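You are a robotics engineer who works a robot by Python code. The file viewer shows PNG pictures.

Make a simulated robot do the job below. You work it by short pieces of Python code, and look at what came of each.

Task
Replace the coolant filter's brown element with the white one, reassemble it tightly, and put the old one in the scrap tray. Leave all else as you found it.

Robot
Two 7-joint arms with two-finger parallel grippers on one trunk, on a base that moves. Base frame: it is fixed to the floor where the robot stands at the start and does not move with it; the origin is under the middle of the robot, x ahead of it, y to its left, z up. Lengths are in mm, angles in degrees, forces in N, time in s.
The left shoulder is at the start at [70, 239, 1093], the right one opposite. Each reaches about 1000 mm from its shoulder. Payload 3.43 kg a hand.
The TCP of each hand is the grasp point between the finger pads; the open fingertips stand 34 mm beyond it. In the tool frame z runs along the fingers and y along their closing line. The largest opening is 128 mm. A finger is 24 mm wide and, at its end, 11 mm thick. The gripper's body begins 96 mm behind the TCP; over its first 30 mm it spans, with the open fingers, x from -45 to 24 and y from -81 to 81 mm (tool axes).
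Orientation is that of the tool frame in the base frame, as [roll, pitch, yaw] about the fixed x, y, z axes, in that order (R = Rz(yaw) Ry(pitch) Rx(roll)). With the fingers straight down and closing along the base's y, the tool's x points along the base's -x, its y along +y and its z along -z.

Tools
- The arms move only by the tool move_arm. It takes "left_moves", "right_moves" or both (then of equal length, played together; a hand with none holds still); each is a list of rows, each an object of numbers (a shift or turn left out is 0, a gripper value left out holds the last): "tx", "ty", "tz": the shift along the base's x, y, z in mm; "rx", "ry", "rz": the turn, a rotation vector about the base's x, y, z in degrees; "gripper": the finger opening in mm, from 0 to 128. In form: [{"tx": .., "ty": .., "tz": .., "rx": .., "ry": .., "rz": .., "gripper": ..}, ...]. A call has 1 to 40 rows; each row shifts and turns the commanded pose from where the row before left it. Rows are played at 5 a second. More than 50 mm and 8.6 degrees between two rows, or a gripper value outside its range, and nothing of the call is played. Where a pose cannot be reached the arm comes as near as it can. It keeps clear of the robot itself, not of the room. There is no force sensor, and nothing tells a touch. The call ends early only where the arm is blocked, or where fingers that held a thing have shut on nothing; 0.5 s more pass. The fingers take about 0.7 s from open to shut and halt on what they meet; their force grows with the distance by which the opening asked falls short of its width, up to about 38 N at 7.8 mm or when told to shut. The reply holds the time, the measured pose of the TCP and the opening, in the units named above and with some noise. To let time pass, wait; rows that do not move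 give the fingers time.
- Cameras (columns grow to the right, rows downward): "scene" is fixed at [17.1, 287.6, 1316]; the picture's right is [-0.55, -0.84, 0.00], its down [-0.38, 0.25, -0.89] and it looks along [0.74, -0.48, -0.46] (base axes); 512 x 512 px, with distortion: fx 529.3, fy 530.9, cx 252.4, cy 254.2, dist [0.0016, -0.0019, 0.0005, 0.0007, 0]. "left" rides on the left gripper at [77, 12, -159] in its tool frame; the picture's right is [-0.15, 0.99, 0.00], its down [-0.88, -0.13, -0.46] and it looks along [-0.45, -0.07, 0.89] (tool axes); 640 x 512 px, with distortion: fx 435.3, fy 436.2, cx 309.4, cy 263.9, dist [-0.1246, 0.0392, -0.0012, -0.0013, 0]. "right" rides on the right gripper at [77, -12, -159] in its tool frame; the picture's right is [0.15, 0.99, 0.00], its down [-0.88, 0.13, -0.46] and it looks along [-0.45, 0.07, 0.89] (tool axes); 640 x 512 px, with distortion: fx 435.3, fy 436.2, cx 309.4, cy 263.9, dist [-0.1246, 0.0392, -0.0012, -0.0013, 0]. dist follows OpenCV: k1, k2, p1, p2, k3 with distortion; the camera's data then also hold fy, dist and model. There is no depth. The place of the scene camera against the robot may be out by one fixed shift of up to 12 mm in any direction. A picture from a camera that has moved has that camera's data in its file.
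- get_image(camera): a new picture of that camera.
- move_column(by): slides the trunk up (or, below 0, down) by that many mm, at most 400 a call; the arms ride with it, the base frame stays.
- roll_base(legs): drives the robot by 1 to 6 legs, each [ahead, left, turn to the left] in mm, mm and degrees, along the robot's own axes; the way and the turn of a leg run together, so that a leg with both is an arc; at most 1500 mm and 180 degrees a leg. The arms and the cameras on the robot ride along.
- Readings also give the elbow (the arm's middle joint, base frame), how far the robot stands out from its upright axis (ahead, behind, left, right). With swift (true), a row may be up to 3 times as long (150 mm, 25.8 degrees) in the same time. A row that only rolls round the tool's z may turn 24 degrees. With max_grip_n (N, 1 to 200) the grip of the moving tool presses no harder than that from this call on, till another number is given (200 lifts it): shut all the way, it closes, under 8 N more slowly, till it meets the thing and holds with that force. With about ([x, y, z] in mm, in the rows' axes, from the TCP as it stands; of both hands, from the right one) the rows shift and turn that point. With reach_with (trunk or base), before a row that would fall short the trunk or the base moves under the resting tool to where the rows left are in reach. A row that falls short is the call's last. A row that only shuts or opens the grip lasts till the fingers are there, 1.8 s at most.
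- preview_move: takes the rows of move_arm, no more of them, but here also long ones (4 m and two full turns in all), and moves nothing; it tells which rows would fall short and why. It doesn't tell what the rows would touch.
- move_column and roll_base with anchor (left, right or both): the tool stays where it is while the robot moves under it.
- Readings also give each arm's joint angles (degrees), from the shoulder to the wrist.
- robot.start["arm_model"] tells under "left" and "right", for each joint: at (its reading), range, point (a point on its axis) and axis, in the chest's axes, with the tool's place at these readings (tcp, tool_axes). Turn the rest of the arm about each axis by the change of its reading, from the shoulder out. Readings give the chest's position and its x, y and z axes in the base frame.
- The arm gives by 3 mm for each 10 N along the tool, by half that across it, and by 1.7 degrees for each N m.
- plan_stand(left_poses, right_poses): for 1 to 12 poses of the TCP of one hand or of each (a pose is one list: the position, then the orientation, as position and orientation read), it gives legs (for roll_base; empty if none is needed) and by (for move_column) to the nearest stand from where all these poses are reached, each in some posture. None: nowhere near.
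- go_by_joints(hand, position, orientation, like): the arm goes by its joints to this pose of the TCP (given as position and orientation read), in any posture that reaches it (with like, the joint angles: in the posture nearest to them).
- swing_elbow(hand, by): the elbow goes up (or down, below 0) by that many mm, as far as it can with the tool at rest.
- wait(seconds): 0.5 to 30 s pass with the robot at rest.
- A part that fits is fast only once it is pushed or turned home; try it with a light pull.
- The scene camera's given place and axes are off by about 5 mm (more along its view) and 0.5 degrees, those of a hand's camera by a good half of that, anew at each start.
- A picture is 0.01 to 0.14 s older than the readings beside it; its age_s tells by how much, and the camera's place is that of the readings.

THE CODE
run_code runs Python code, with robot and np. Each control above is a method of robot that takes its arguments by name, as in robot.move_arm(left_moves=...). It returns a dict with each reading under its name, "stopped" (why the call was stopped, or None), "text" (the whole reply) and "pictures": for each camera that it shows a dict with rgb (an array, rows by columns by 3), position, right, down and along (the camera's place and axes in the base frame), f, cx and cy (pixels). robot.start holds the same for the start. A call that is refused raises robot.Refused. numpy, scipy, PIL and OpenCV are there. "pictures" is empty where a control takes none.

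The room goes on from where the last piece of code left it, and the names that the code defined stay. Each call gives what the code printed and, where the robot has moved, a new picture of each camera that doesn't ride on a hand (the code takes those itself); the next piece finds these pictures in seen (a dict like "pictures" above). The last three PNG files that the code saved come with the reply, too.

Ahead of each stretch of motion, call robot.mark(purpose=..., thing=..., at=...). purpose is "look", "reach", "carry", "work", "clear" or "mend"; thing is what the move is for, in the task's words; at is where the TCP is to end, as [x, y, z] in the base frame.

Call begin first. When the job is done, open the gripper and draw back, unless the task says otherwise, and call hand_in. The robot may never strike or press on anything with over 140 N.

Request:
begin()

```text
The code runs in /workdir/runs/start0.
time: 0.0
left_position: [626.1, 79.9, 1013.0]
left_orientation: [179.9, -0.1, -179.9]
left_gripper_width: 127.5
left_joint angles: [90.0, 19.4, -64.6, 88.7, 89.2, -115.3, 69.1]
left_elbow: [481.5, 352.6, 1106.7]
right_position: [441.7, -279.2, 990.5]
right_orientation: [180.0, 0.0, -180.0]
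right_gripper_width: 127.5
right_joint angles: [82.8, 53.3, -54.8, 129.7, -73.8, 115.1, -101.3]
right_elbow: [346.9, -568.5, 1077.2]
trunk travel left (down, up): [-573.0, 367.0]
robot x, y, heading: [1.6, -0.1, -0.3]
stands out: [680.0, 299.0, 435.0, 649.0]
chest position: [4.1, -1.5, 1093.2]
chest axes: [[1.0, 0.0, -0.0042], [0.0, 1.0, 0.0009], [0.0042, -0.0009, 1.0]]
at 0 s; pictures: scene
```

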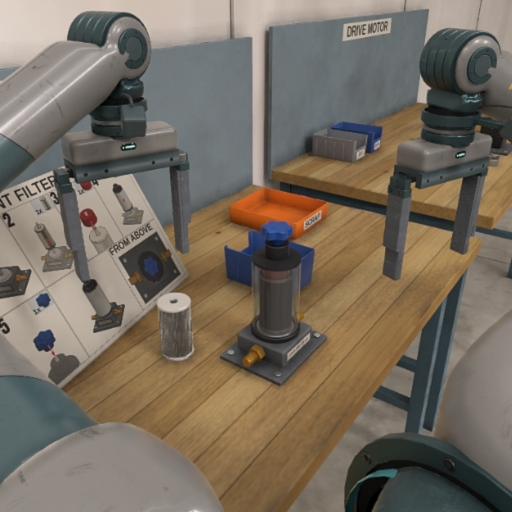

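```python
from PIL import Image
import cv2
print(robot.start.keys())
print(robot.start['arm_model'])
def grab(cam,name=None,scale=2):
    r=robot.get_image(camera=cam)
    p=r['pictures'][cam]
    im=Image.fromarray(p['rgb'])
    im=im.resize((int(im.width*scale),int(im.height*scale)),Image.LANCZOS)
    im.save((name or cam)+'.png')
    return p
P={}
for c in ['scene','left','right']:
    P[c+'0']=grab(c)
    print({k:v for k,v in P[c+'0'].items() if k!='rgb'})
```

```text
dict_keys(['stopped', 'text', 'time', 'left_position', 'left_orientation', 'left_gripper_width', 'left_joint angles', 'left_elbow', 'right_position', 'right_orientation', 'right_gripper_width', 'right_joint angles', 'right_elbow', 'trunk travel left (down, up)', 'robot x, y, heading', 'stands out', 'chest position', 'chest axes', 'pictures', 'arm_model'])
{'left': {'at': [90.01, 19.41, -64.64, 88.67, 89.18, -115.3, 69.09], 'range': [[-66.0, 170.0], [-23.0, 147.0], [-147.0, 147.0], [2.0, 144.0], [-164.0, 164.0], [-115.0, 115.0], [-172.0, 172.0]], 'point': [[65.4, 164.3, 0.5], [65.4, 240.5, 0.4], [186.6, 283.2, 0.9], [479.2, 355.1, 16.1], [544.2, 275.6, 62.3], [617.5, 82.5, 160.8], [617.9, 82.4, 105.8]], 'axis': [[0.0, -1.0, 0.0009], [-0.0044, 0.0009, 1.0], [-0.9431, -0.3324, -0.0039], [0.1464, -0.4048, -0.9026], [-0.3203, 0.8439, -0.4304], [-0.9338, -0.3578, -0.0068], [-0.0075, 0.0006, 1.0]], 'slides': [False, False, False, False, False, False, False], 'tcp': [619.3, 82.3, -75.2], 'tool_axes': [[-1.0, -0.001, -0.0075], [-0.001, 1.0, -0.0006], [0.0075, -0.0006, -1.0]]}, 'right': {'at': [82.76, 53.28, -54.76, 129.75, -73.83, 115.12, -101.31], 'range': [[-66.0, 170.0], [-23.0, 147.0], [-147.0, 147.0], [2.0, 144.0], [-164.0, 164.0], [-115.0, 115.0], [-172.0, 172.0]], 'point': [[65.4, -162.3, 0.8], [65.4, -238.4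, 0.9], [141.6, -341.4, -8.4], [343.1, -565.9, -13.9], [391.8, -480.1, 40.3], [431.7, -276.7, 137.5], [432.1, -276.8, 82.5]], 'axis': [[0.0, -1.0, 0.0009], [-0.1218, -0.0009, -0.9925], [0.5935, -0.8016, -0.0721], [-0.3595, -0.3442, 0.8673], [0.1742, 0.8884, 0.4247], [-0.9806, 0.1959, -0.0077], [0.0076, -0.0012, -1.0]], 'slides': [False, False, False, False, False, False, False], 'tcp': [433.5, -277.0, -98.5], 'tool_axes': [[-1.0, -0.0002, -0.0076], [-0.0002, 1.0, -0.0012], [0.0076, -0.0012, -1.0]]}}
{'position': array([  17.1,  287.6, 1316. ]), 'right': array([-0.5457, -0.838 ,  0.    ]), 'down': array([-0.3846,  0.2504, -0.8885]), 'along': array([ 0.7445, -0.4848, -0.4589]), 'f': 529.3, 'cx': 252.4, 'cy': 254.2, 'fy': 530.9, 'dist': array([ 0.0016, -0.0019,  0.0005,  0.0007,  0.    ]), 'model': 'radial', 'age_s': 0.099}
{'position': array([ 550.7,   90.8, 1171. ]), 'right': array([ 0.1471,  0.9892, -0.0013]), 'down': array([ 0.8815, -0.1305,  0.4539]), 'along': array([ 0.4489, -0.0679, -0.891 ]), 'f': 435.3, 'cx': 309.4, 'cy': 263.9, 'fy': 436.2, 'dist': array([-0.1246,  0.0392, -0.0012, -0.0013,  0.    ]), 'model': 'radial', 'age_s': 0.089}
{'position': array([ 365.7, -289.4, 1148.8]), 'right': array([-0.1452,  0.9894,  0.0015]), 'down': array([0.8813, 0.1286, 0.4548]), 'along': array([ 0.4498,  0.0674, -0.8906]), 'f': 435.3, 'cx': 309.4, 'cy': 263.9, 'fy': 436.2, 'dist': array([-0.1246,  0.0392, -0.0012, -0.0013,  0.    ]), 'model': 'radial', 'age_s': 0.097}
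at 0 s; pictures: scene.png, left.png, right.png
```

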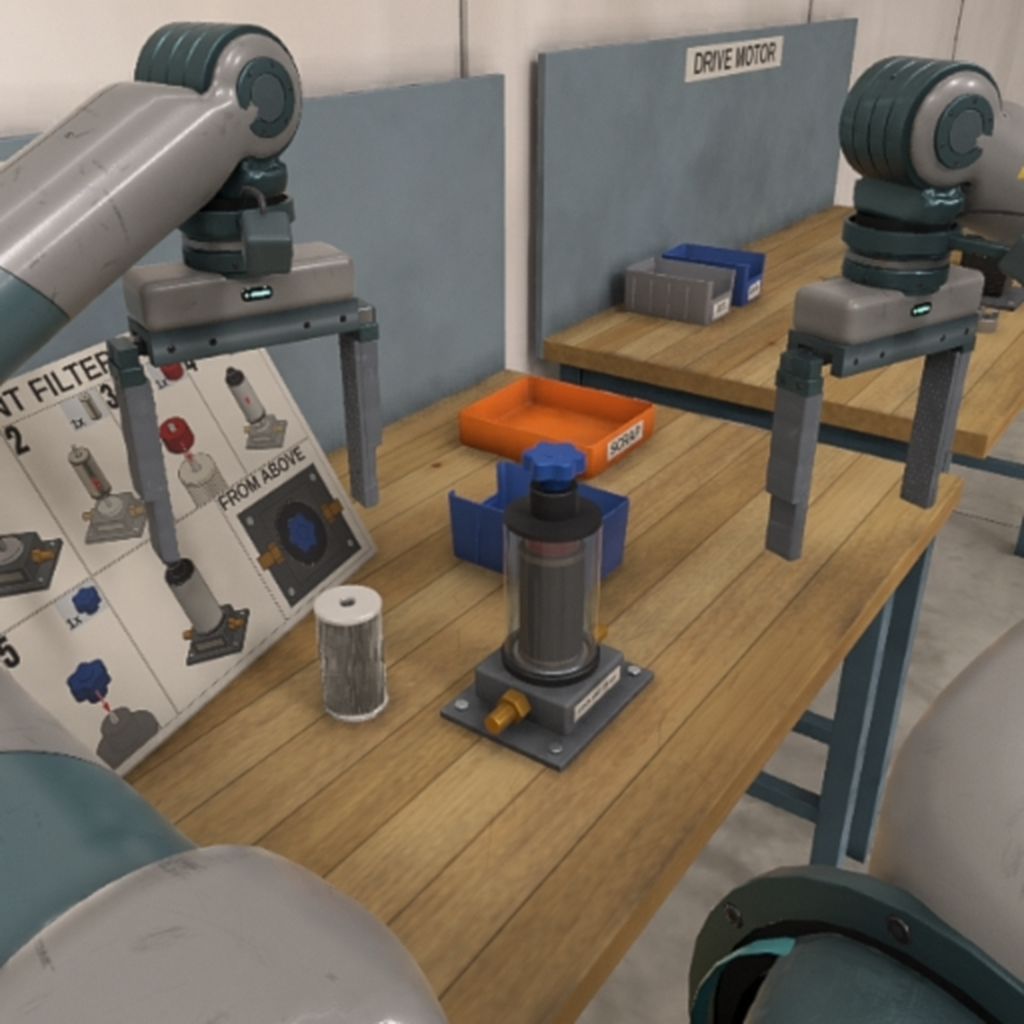

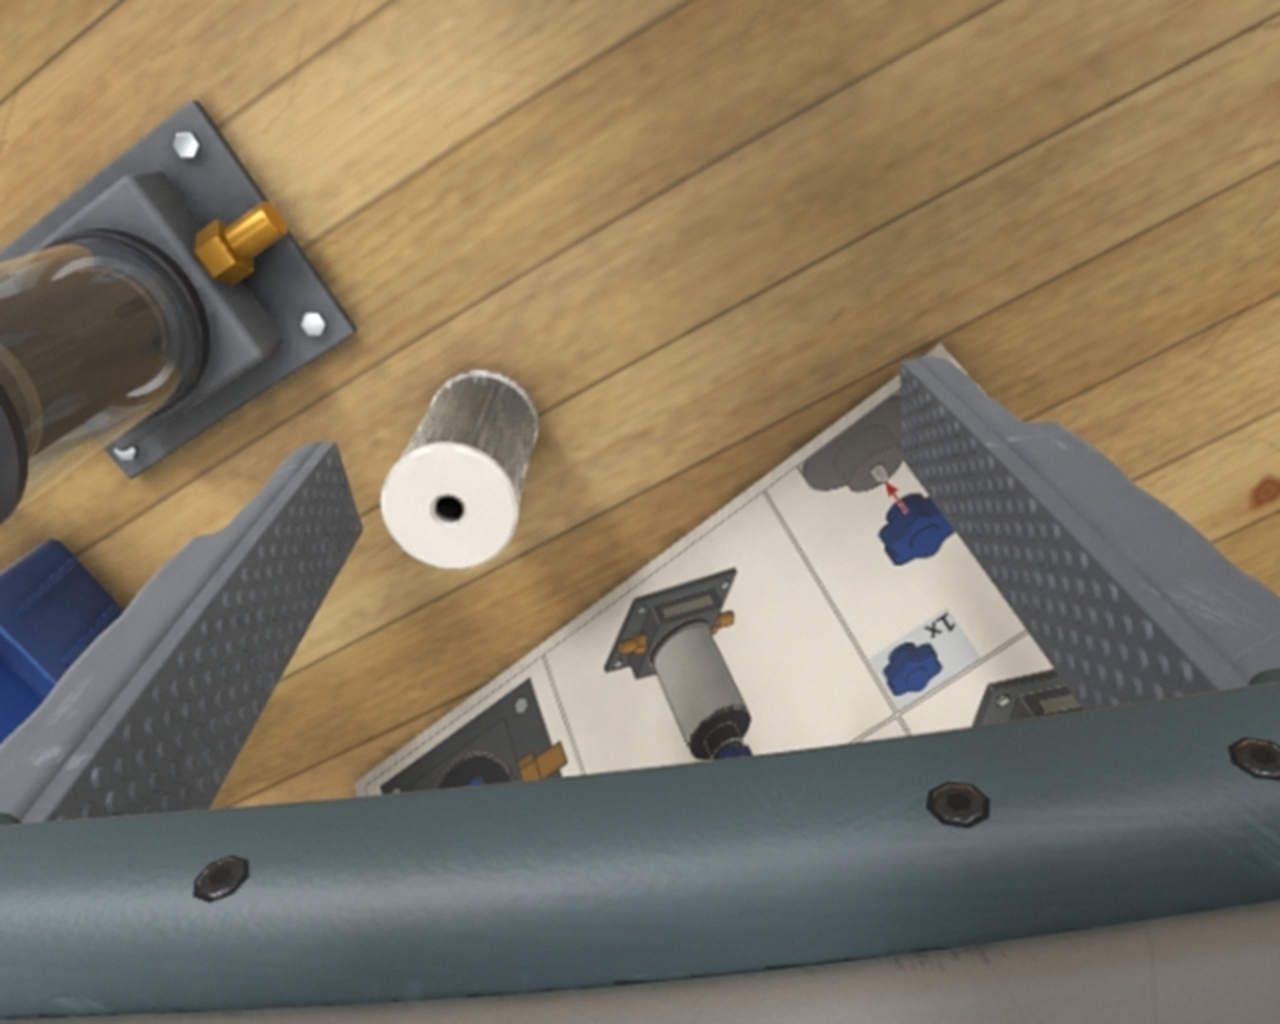

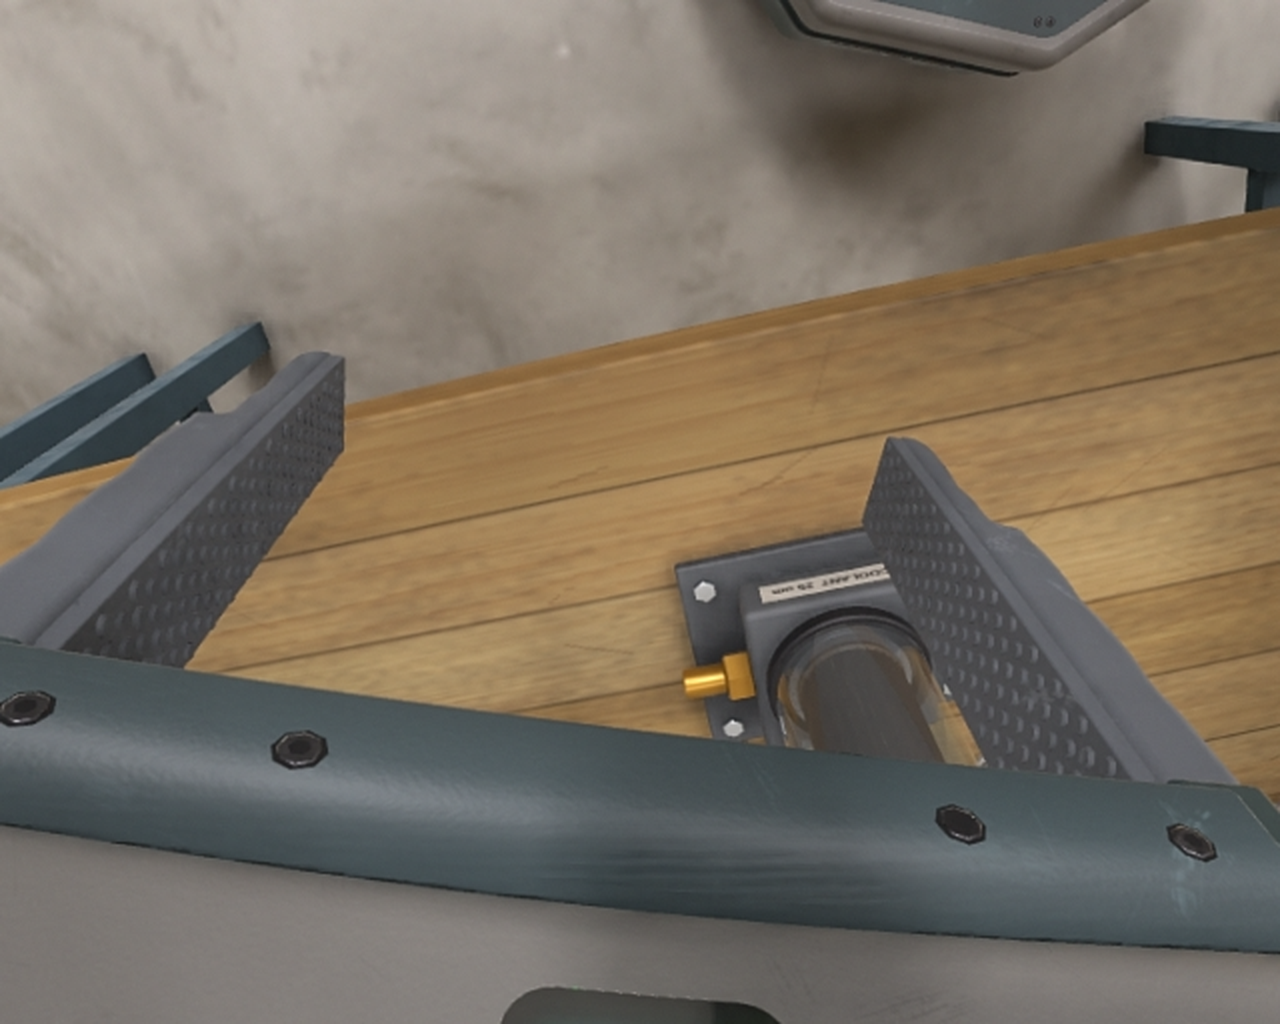

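```python
def avg(cam,n=6):
    ps=[robot.get_image(camera=cam)['pictures'][cam] for i in range(n)]
    p=dict(ps[-1]); p['rgb']=np.mean([q['rgb'].astype(float) for q in ps],0).round().astype(np.uint8)
    for k in ['position','right','down','along']:
        p[k]=np.mean([q[k] for q in ps],0)
    return p
def crop(p,box,name,s=5,grid=0):
    im=Image.fromarray(p['rgb']).crop(box)
    im=im.resize((im.width*s,im.height*s),Image.BICUBIC)
    if grid:
        from PIL import ImageDraw
        d=ImageDraw.Draw(im)
        for u in range((box[0]//grid+1)*grid,box[2],grid):
            x=(u+0.5-box[0])*s; d.line([(x,0),(x,8)],fill=(0,255,0)); d.text((x+2,8),str(u),fill=(0,255,0))
        for v in range((box[1]//grid+1)*grid,box[3],grid):
            y=(v+0.5-box[1])*s; d.line([(0,y),(8,y)],fill=(0,255,0)); d.text((10,y-4),str(v),fill=(0,255,0))
    im.save(name+'.png')
for c in ['scene','left','right']: P[c+'0']=avg(c)
crop(P['scene0'],(0,160,200,400),'a',5)
crop(P['scene0'],(200,200,350,400),'b',6)
crop(P['left0'],(160,160,560,420),'c',3)
```

```text
at 0 s; pictures: a.png, b.png, c.png
```

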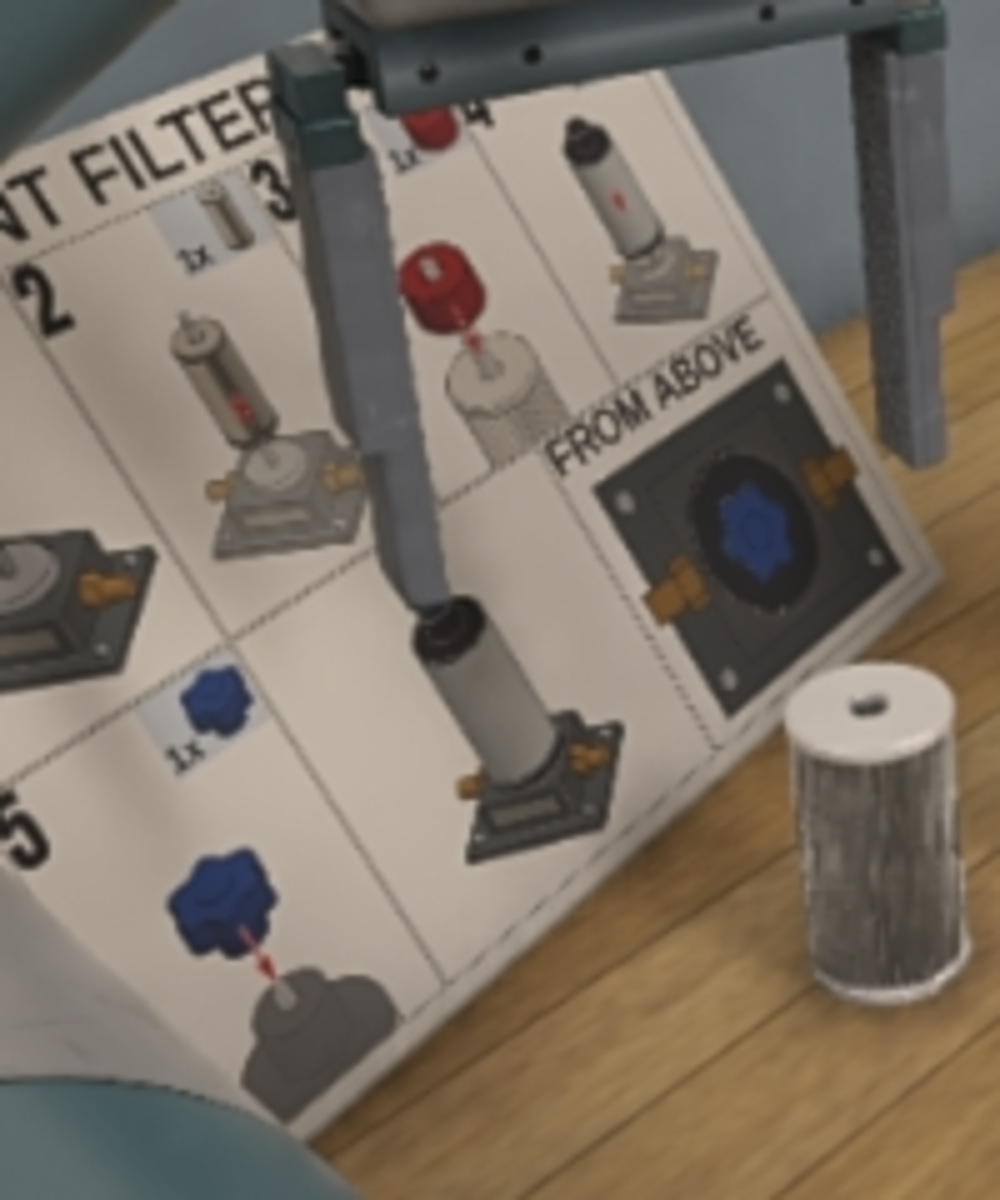

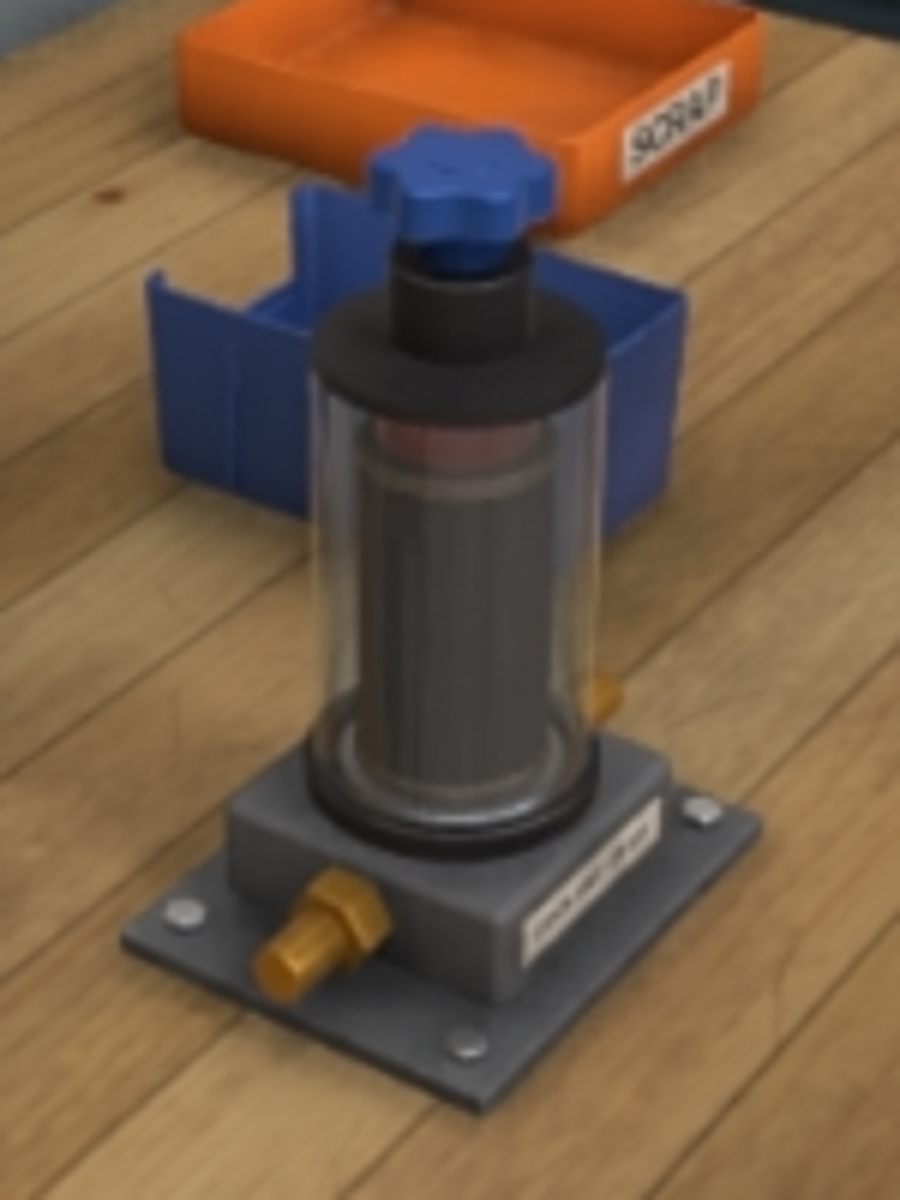

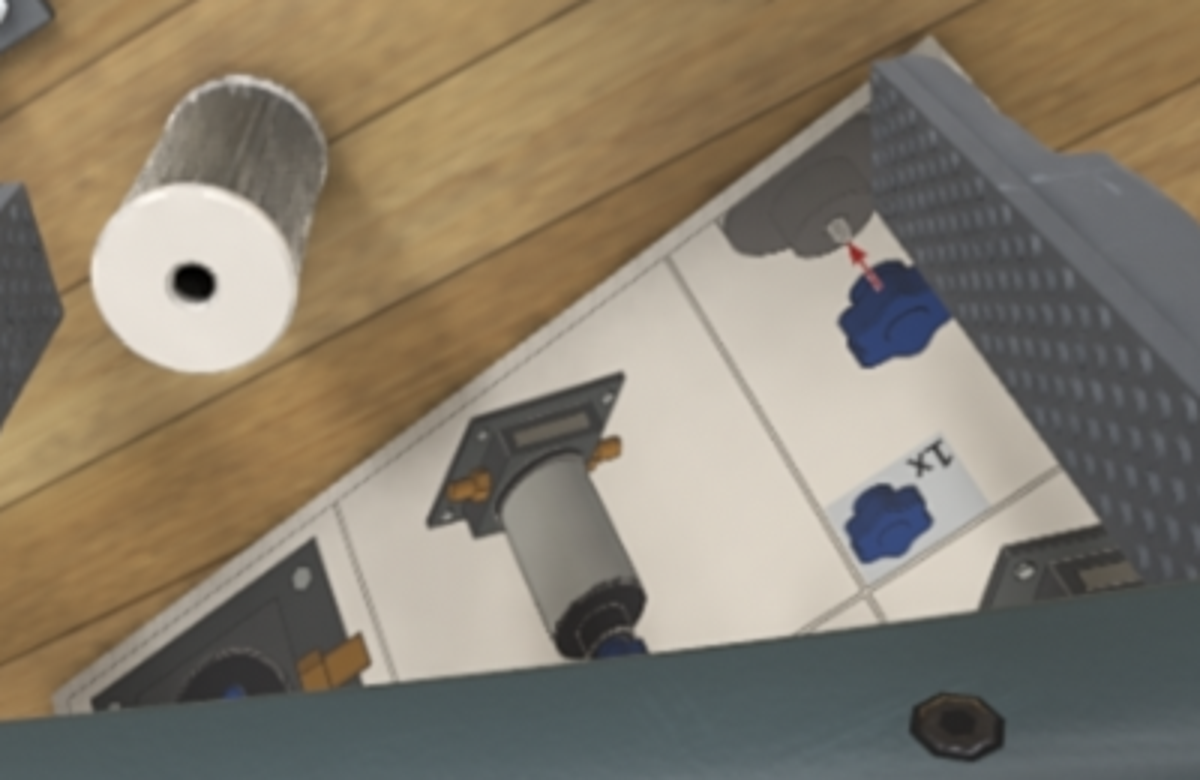

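```python
from scipy.spatial.transform import Rotation as Rot
from scipy.optimize import least_squares
def Kof(p): return np.array([[p['f'],0,p['cx']],[0,p['fy'],p['cy']],[0,0,1.]])
def Rof(p):
    M=np.array([p['right'],p['down'],p['along']]).T
    U,_,V=np.linalg.svd(M); return U@V
def ray(p,uv):
    x=cv2.undistortPointsIter(np.array([[uv]],float),Kof(p),np.array(p['dist'],float),None,None,(3,50,1e-10))[0,0] if hasattr(cv2,'undistortPointsIter') else cv2.undistortPoints(np.array([[uv]],float),Kof(p),np.array(p['dist'],float))[0,0]
    d=Rof(p)@np.array([x[0],x[1],1.]); return np.array(p['position'],float),d/np.linalg.norm(d)
def proj(p,X):
    X=np.atleast_2d(np.array(X,float)); c=(X-p['position'])@Rof(p)
    uv,_=cv2.projectPoints(c,np.zeros(3),np.zeros(3),Kof(p),np.array(p['dist'],float)); return uv[:,0].squeeze()
def tri(obs):
    A=np.zeros((3,3));b=np.zeros(3)
    for p,uv in obs:
        o,d=ray(p,uv);M=np.eye(3)-np.outer(d,d);A+=M;b+=M@o
    X=np.linalg.solve(A,b)
    return X.round(1),[np.round(proj(p,X)-uv,1) for p,uv in obs]
def onz(p,uv,z):
    o,d=ray(p,uv);return o+d*(z-o[2])/d[2]
crop(P['scene0'],(140,210,340,400),'a',6,10)
crop(P['left0'],(0,30,290,300),'b',4,10)
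crop(P['right0'],(320,240,520,400),'c',6,10)
```

```text
at 0 s; pictures: a.png, b.png, c.png
```

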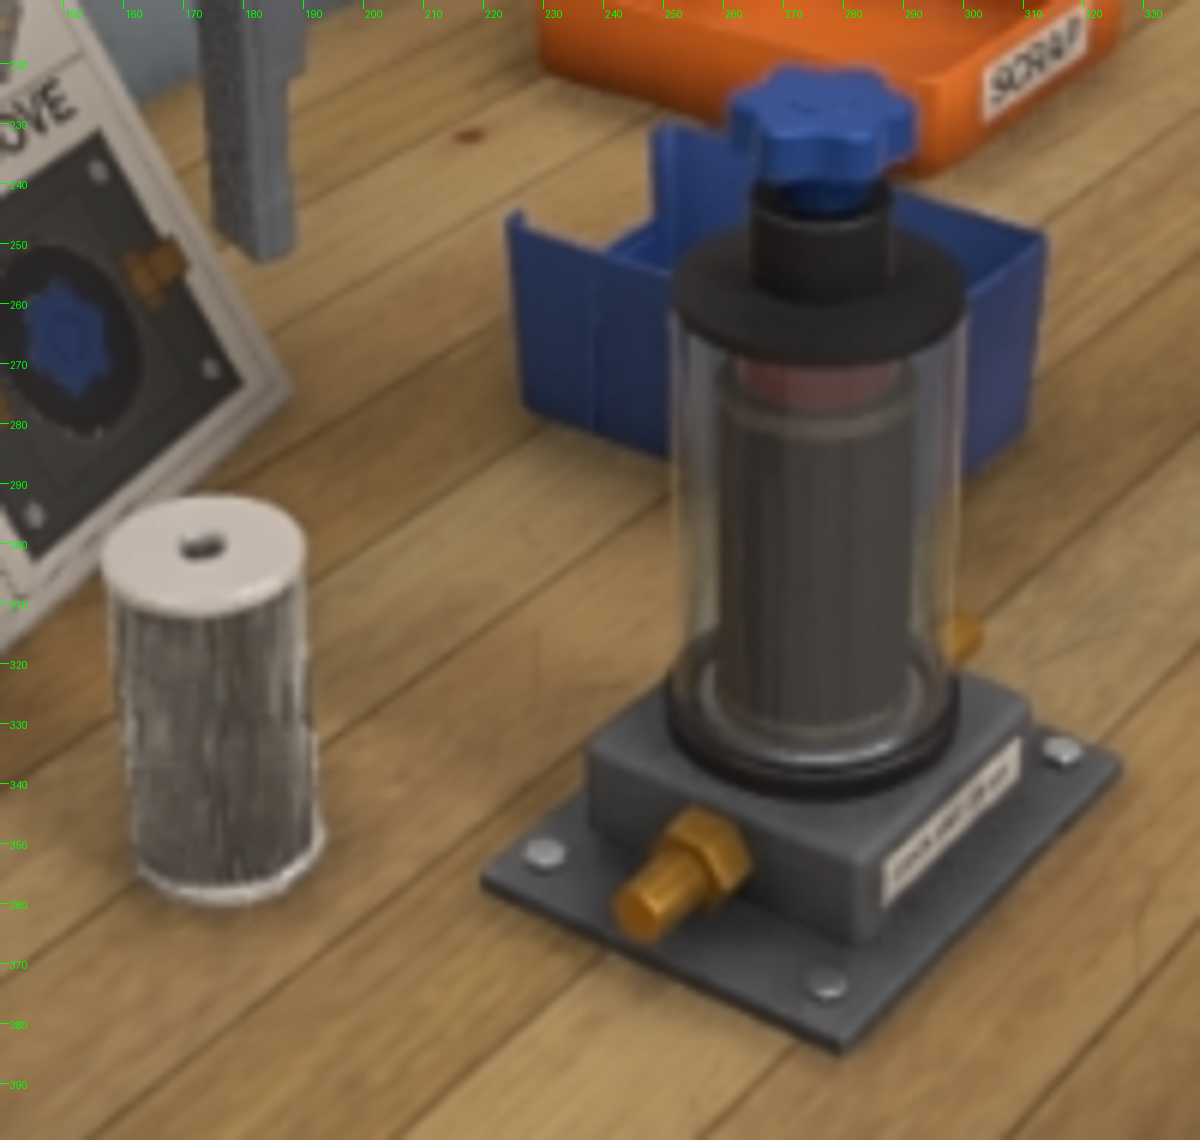

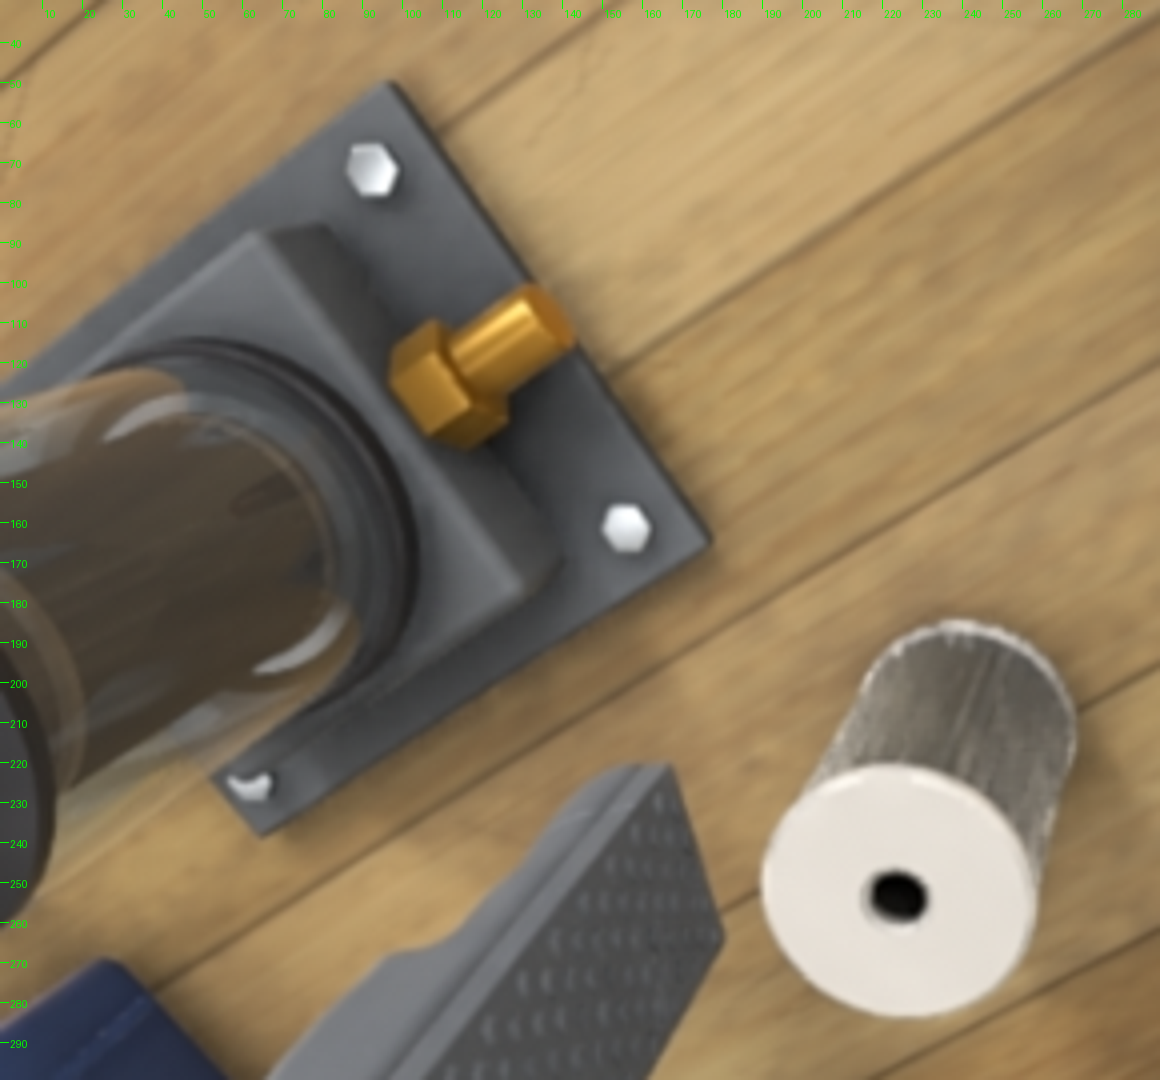

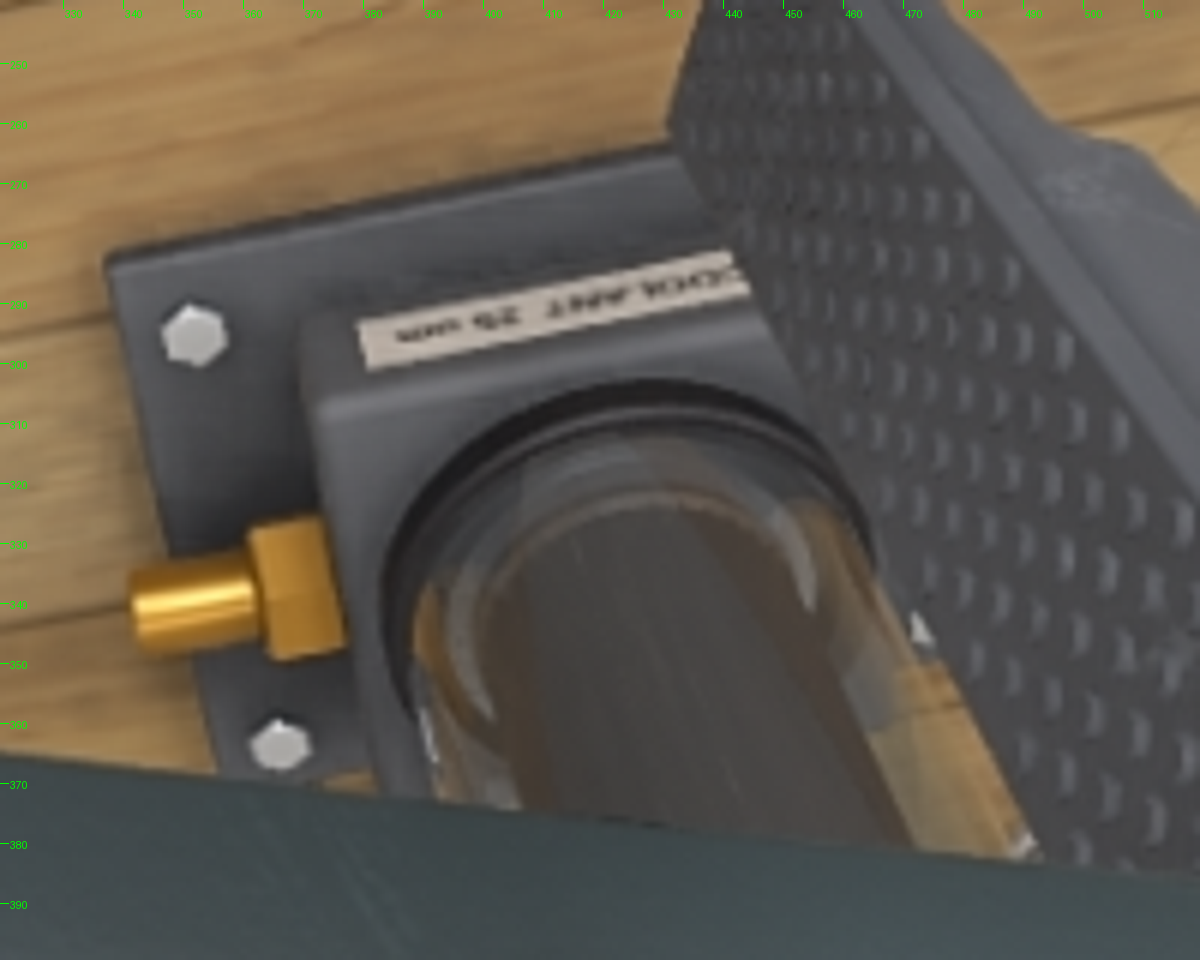

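```python
def c2(box,s,x,y): return (box[0]+x/s-0.5,box[1]+y/s-0.5)
S=lambda x,y:(P['scene0'],c2((140,210),6,x,y))
L=lambda x,y:(P['left0'],c2((0,30),4,x,y))
R_=lambda x,y:(P['right0'],c2((320,240),6,x,y))
print('bolt near-left',tri([S(827,982),L(371,170)]))
print('bolt far-left',tri([S(544,851),L(625,528)]))
print('bolt near-right',tri([S(1062,748),R_(195,337)]))
print('bolt far-right',tri([L(249,782),R_(280,746)]))
print('corner nl',tri([S(843,1045),L(388,82)]))
print('corner fl',tri([S(482,876),L(709,541)]))
print('corner nr',tri([S(1122,762),R_(105,268)]))
print('white top',tri([S(203,546),L(895,896)]))
print('label',tri([S(1021,736),R_(367,371)]))
```

```text
bolt near-left (array([538. , -98.3, 774.4]), [array([ 0.2, -0.1]), array([0.5, 0. ])])
bolt far-left (array([624. , -64.4, 775. ]), [array([ 0.2, -0.1]), array([0.5, 0. ])])
bolt near-right (array([ 584. , -213.5,  774.6]), [array([0., 0.]), array([0., 0.])])
bolt far-right (array([ 669.4, -181.1,  774.2]), [array([ 0.3, -0.8]), array([-0.4,  0.7])])
corner nl (array([521.2, -91.3, 768.9]), [array([ 0.2, -0.1]), array([0.3, 0. ])])
corner fl (array([631.5, -48.5, 768.1]), [array([-0.,  0.]), array([-0., -0.])])
corner nr (array([ 576.4, -229.8,  768. ]), [array([-0.1, -0.1]), array([-0. , -0.2])])
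white top (array([687.2,   1.7, 862.5]), [array([ 0.2, -0. ]), array([0.4, 0. ])])
label (array([ 574.2, -189.1,  794.5]), [array([-0.2, -0.2]), array([-0.1, -0.4])])
at 0 s; pictures: none, as the robot has not moved
```

```python
C=np.array([603.9,-139.3])
def zaxis(p,uv,C):
    o,d=ray(p,uv); t=((C-o[:2])@d[:2])/(d[:2]@d[:2]); X=o+t*d
    n=np.array([-d[1],d[0]]);n/=np.linalg.norm(n)
    return round(X[2],1), round((X[:2]-C)@n,1)
for n,xy in dict(knobtop=(822,103),knobL=(728,110),knobR=(917,112),neckL=(750,200),neckR=(893,200),neckLb=(750,262),lidL=(672,288),lidR=(968,288),ringL=(666,700),ringR=(960,700),elL=(719,385),elR=(915,385),redL=(738,365),redR=(900,365)).items():
    print(n,zaxis(*S(*xy),C))
W=np.array([687.2,1.7])
for n,xy in dict(tL=(101,552),tR=(306,545),bL=(133,852),bR=(326,840),hL=(179,546),hR=(227,546)).items():
    print(n,zaxis(*S(*xy),W))
from PIL import ImageDraw
def circ(c,z,r,n=72): 
    a=np.linspace(0,2*np.pi,n+1); return np.c_[c[0]+r*np.cos(a),c[1]+r*np.sin(a),np.full(n+1,z)]
def overlay(p,box,name,s,curves,gain=1.0,dots=True):
    q=dict(p); 
    if gain!=1: q['rgb']=(255*(p['rgb']/255.)**(1/gain)).astype(np.uint8)
    crop(q,box,name,s,10)
    im=Image.open(name+'.png'); d=ImageDraw.Draw(im)
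    for cv in curves:
        uv=np.atleast_2d(proj(p,cv)); xy=(uv-np.array(box[:2])+0.5)*s
        for x,y in xy: d.ellipse([x-1,y-1,x+1,y+1],fill=(0,255,0))
    im.save(name+'.png')
cur=[circ(W,862.5,26),circ(W,763,26),circ(W,862.5,6,24),circ(C,926,36),circ(C,804,37),circ(C,950,17),circ(C,975,23),circ(C,904,25)]
overlay(P['scene0'],(140,210,340,400),'a',6,cur,1.6)
overlay(P['left0'],(0,30,290,300),'b',4,cur,1.3)
overlay(P['scene0'],(240,210,315,290),'c',14,[],1.8)
```

```text
knobtop (np.float64(988.0), np.float64(1.4))
knobL (np.float64(985.9), np.float64(24.9))
knobR (np.float64(986.4), np.float64(-22.4))
neckL (np.float64(960.9), np.float64(19.1))
neckR (np.float64(961.8), np.float64(-17.2))
neckLb (np.float64(943.2), np.float64(18.9))
lidL (np.float64(936.0), np.float64(38.9))
lidR (np.float64(938.0), np.float64(-37.1))
ringL (np.float64(808.0), np.float64(40.7))
ringR (np.float64(810.9), np.float64(-40.2))
elL (np.float64(907.1), np.float64(26.6))
elR (np.float64(908.6), np.float64(-24.6))
redL (np.float64(913.1), np.float64(21.7))
redR (np.float64(914.3), np.float64(-20.5))
tL (np.float64(864.1), np.float64(27.0))
tR (np.float64(860.3), np.float64(-26.9))
bL (np.float64(765.6), np.float64(26.3))
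bR (np.float64(762.7), np.float64(-27.3))
hL (np.float64(863.1), np.float64(6.6))
hR (np.float64(861.7), np.float64(-6.0))
at 0 s; pictures: a.png, b.png, c.png
```

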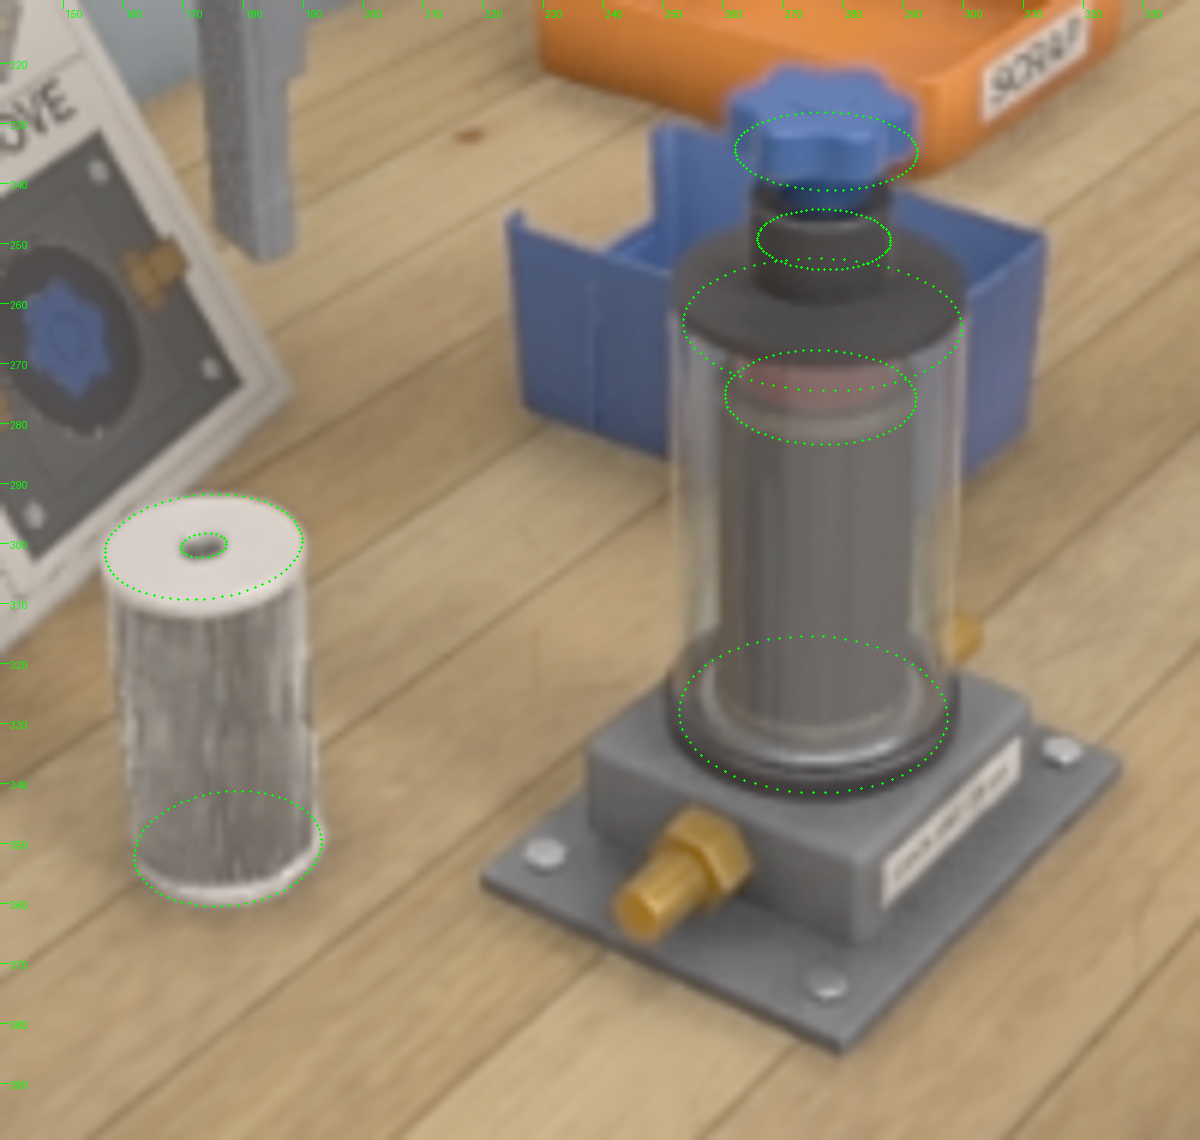

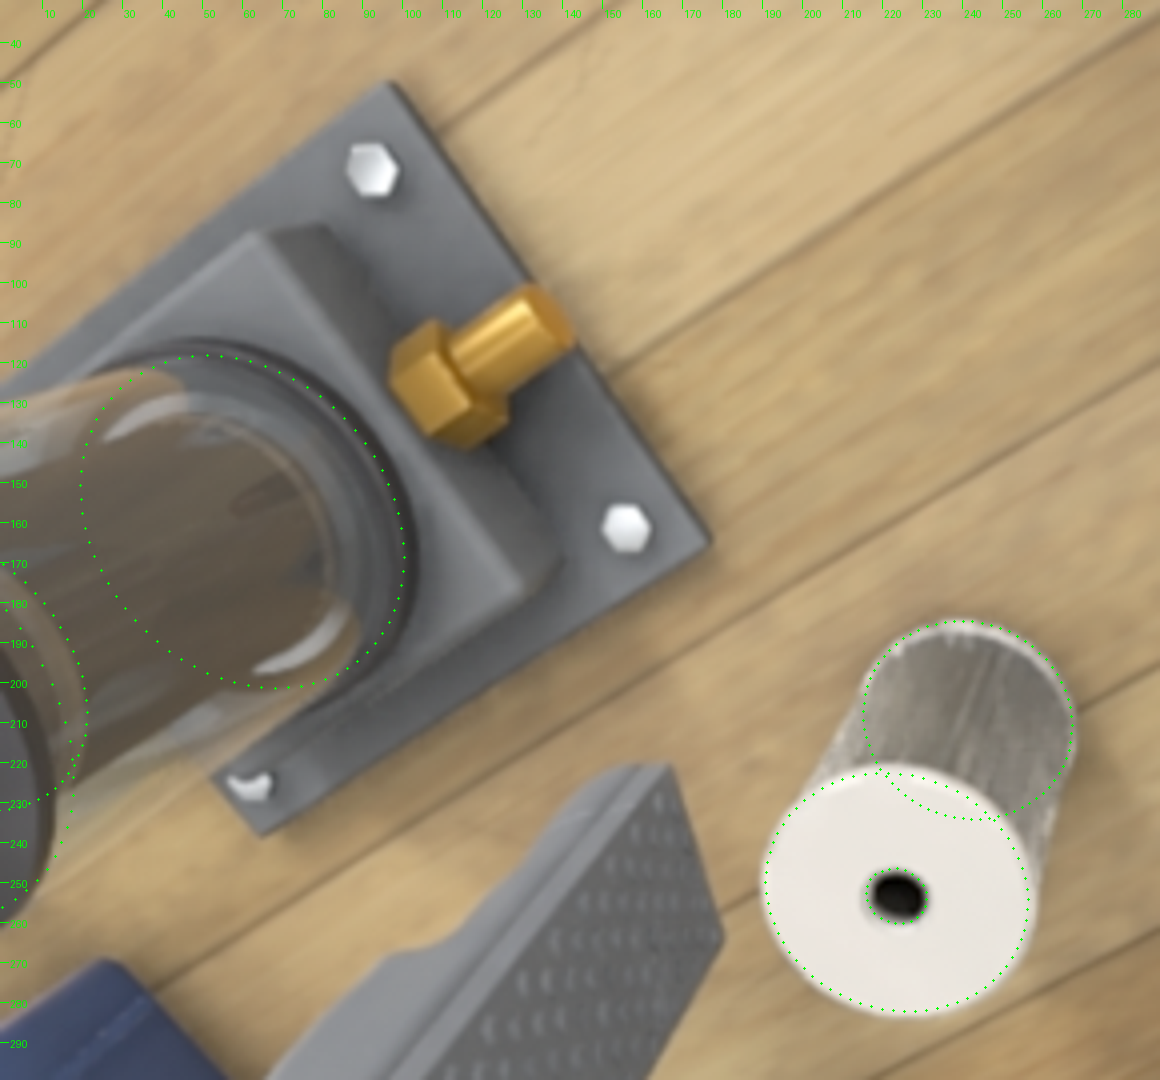

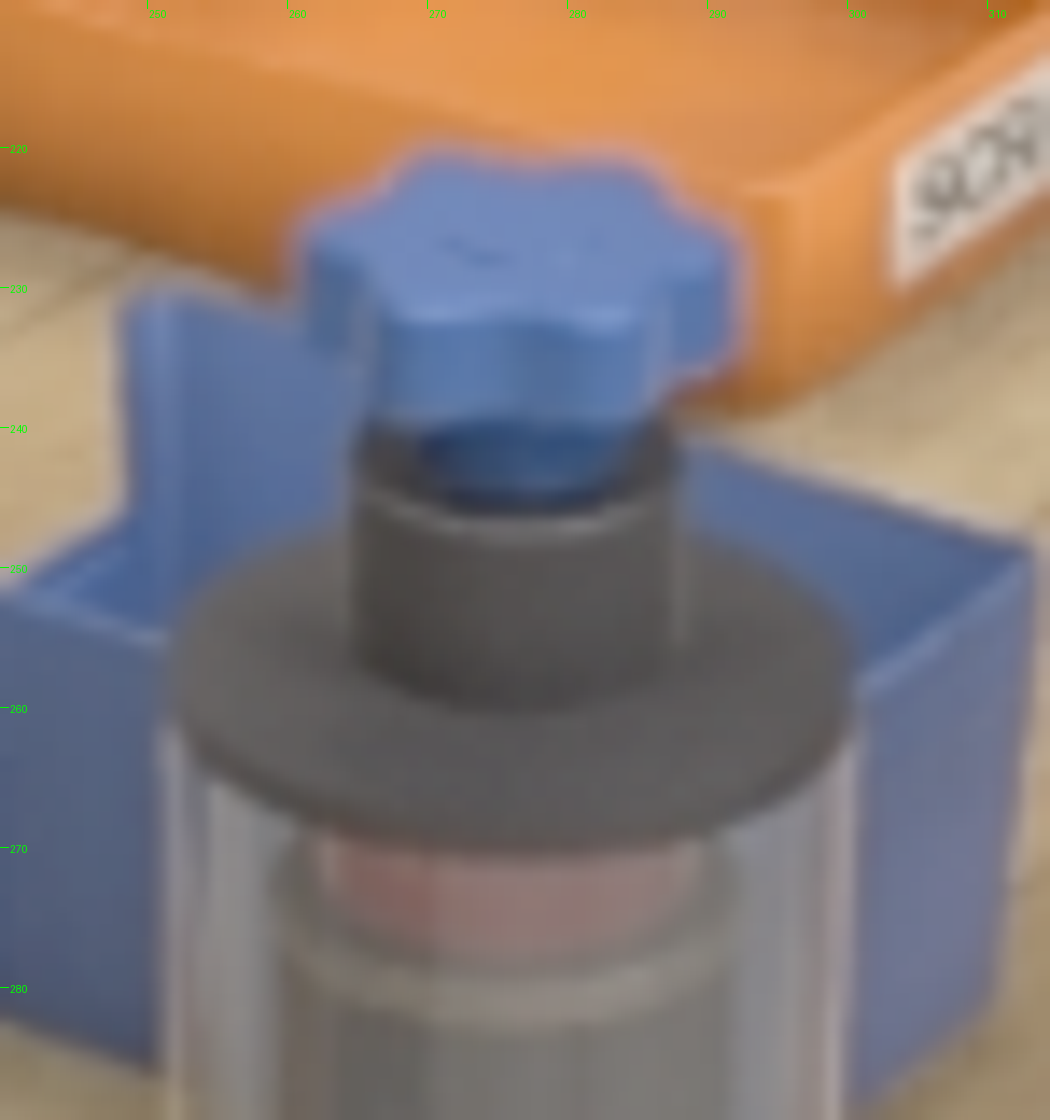

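```python
s0=P['scene0']
crop(s0,(210,170,350,300),'a',8,10)
for n,uv,z in [('trayBL',(230.5,221),763),('trayB near',(294,239),763),('tray right bottom',(326,216),763),('binL bottom',(226.5,277),763),('binR bottom',(311,280),763),('edge1',(480,241),763),('edge2',(275,505),763),('board br',(188,276),763),('board bl',(62,389),763)]:
    print(n,onz(s0,uv,z).round())
for z in [795,800,805]:
    print(z,[onz(s0,uv,z).round()[:2] for uv in [(230,206),(264,188.5),(327,202),(295,222.5)]])
r=robot.preview_move(right_moves=[dict(tx=162,ty=140,tz=160)]);print(r['text'])
r=robot.preview_move(right_moves=[dict(tx=500,ty=-250,tz=-100)]);print(r['text'])
```

```text
trayBL [1102. -351.  763.]
trayB near [ 926. -424.  763.]
tray right bottom [ 992. -579.  763.]
binL bottom [ 857. -194.  763.]
binR bottom [ 750. -335.  763.]
edge1 [ 675. -790.  763.]
edge2 [357.  34. 763.]
board br [ 905. -128.  763.]
board bl [698. 191. 763.]
795 [array([1123., -363.]), array([1182., -510.]), array([1006., -592.]), array([ 946., -441.])]
800 [array([1112., -356.]), array([1171., -502.]), array([ 997., -584.]), array([ 937., -434.])]
805 [array([1101., -350.]), array([1160., -495.]), array([ 987., -575.]), array([ 928., -427.])]
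every row is in reach
right hand would fall short: row 1 (row 1: joint 7 at its end (1 is at the shoulder); short by 186.0 mm and 0.0 degrees; no clear posture reaches the last pose from here; it does with the base 300.0 mm ahead and 0.0 to the left; with reach_with the robot looks for a place from which the rows are in reach)
at 0 s; pictures: scene, a.png
```

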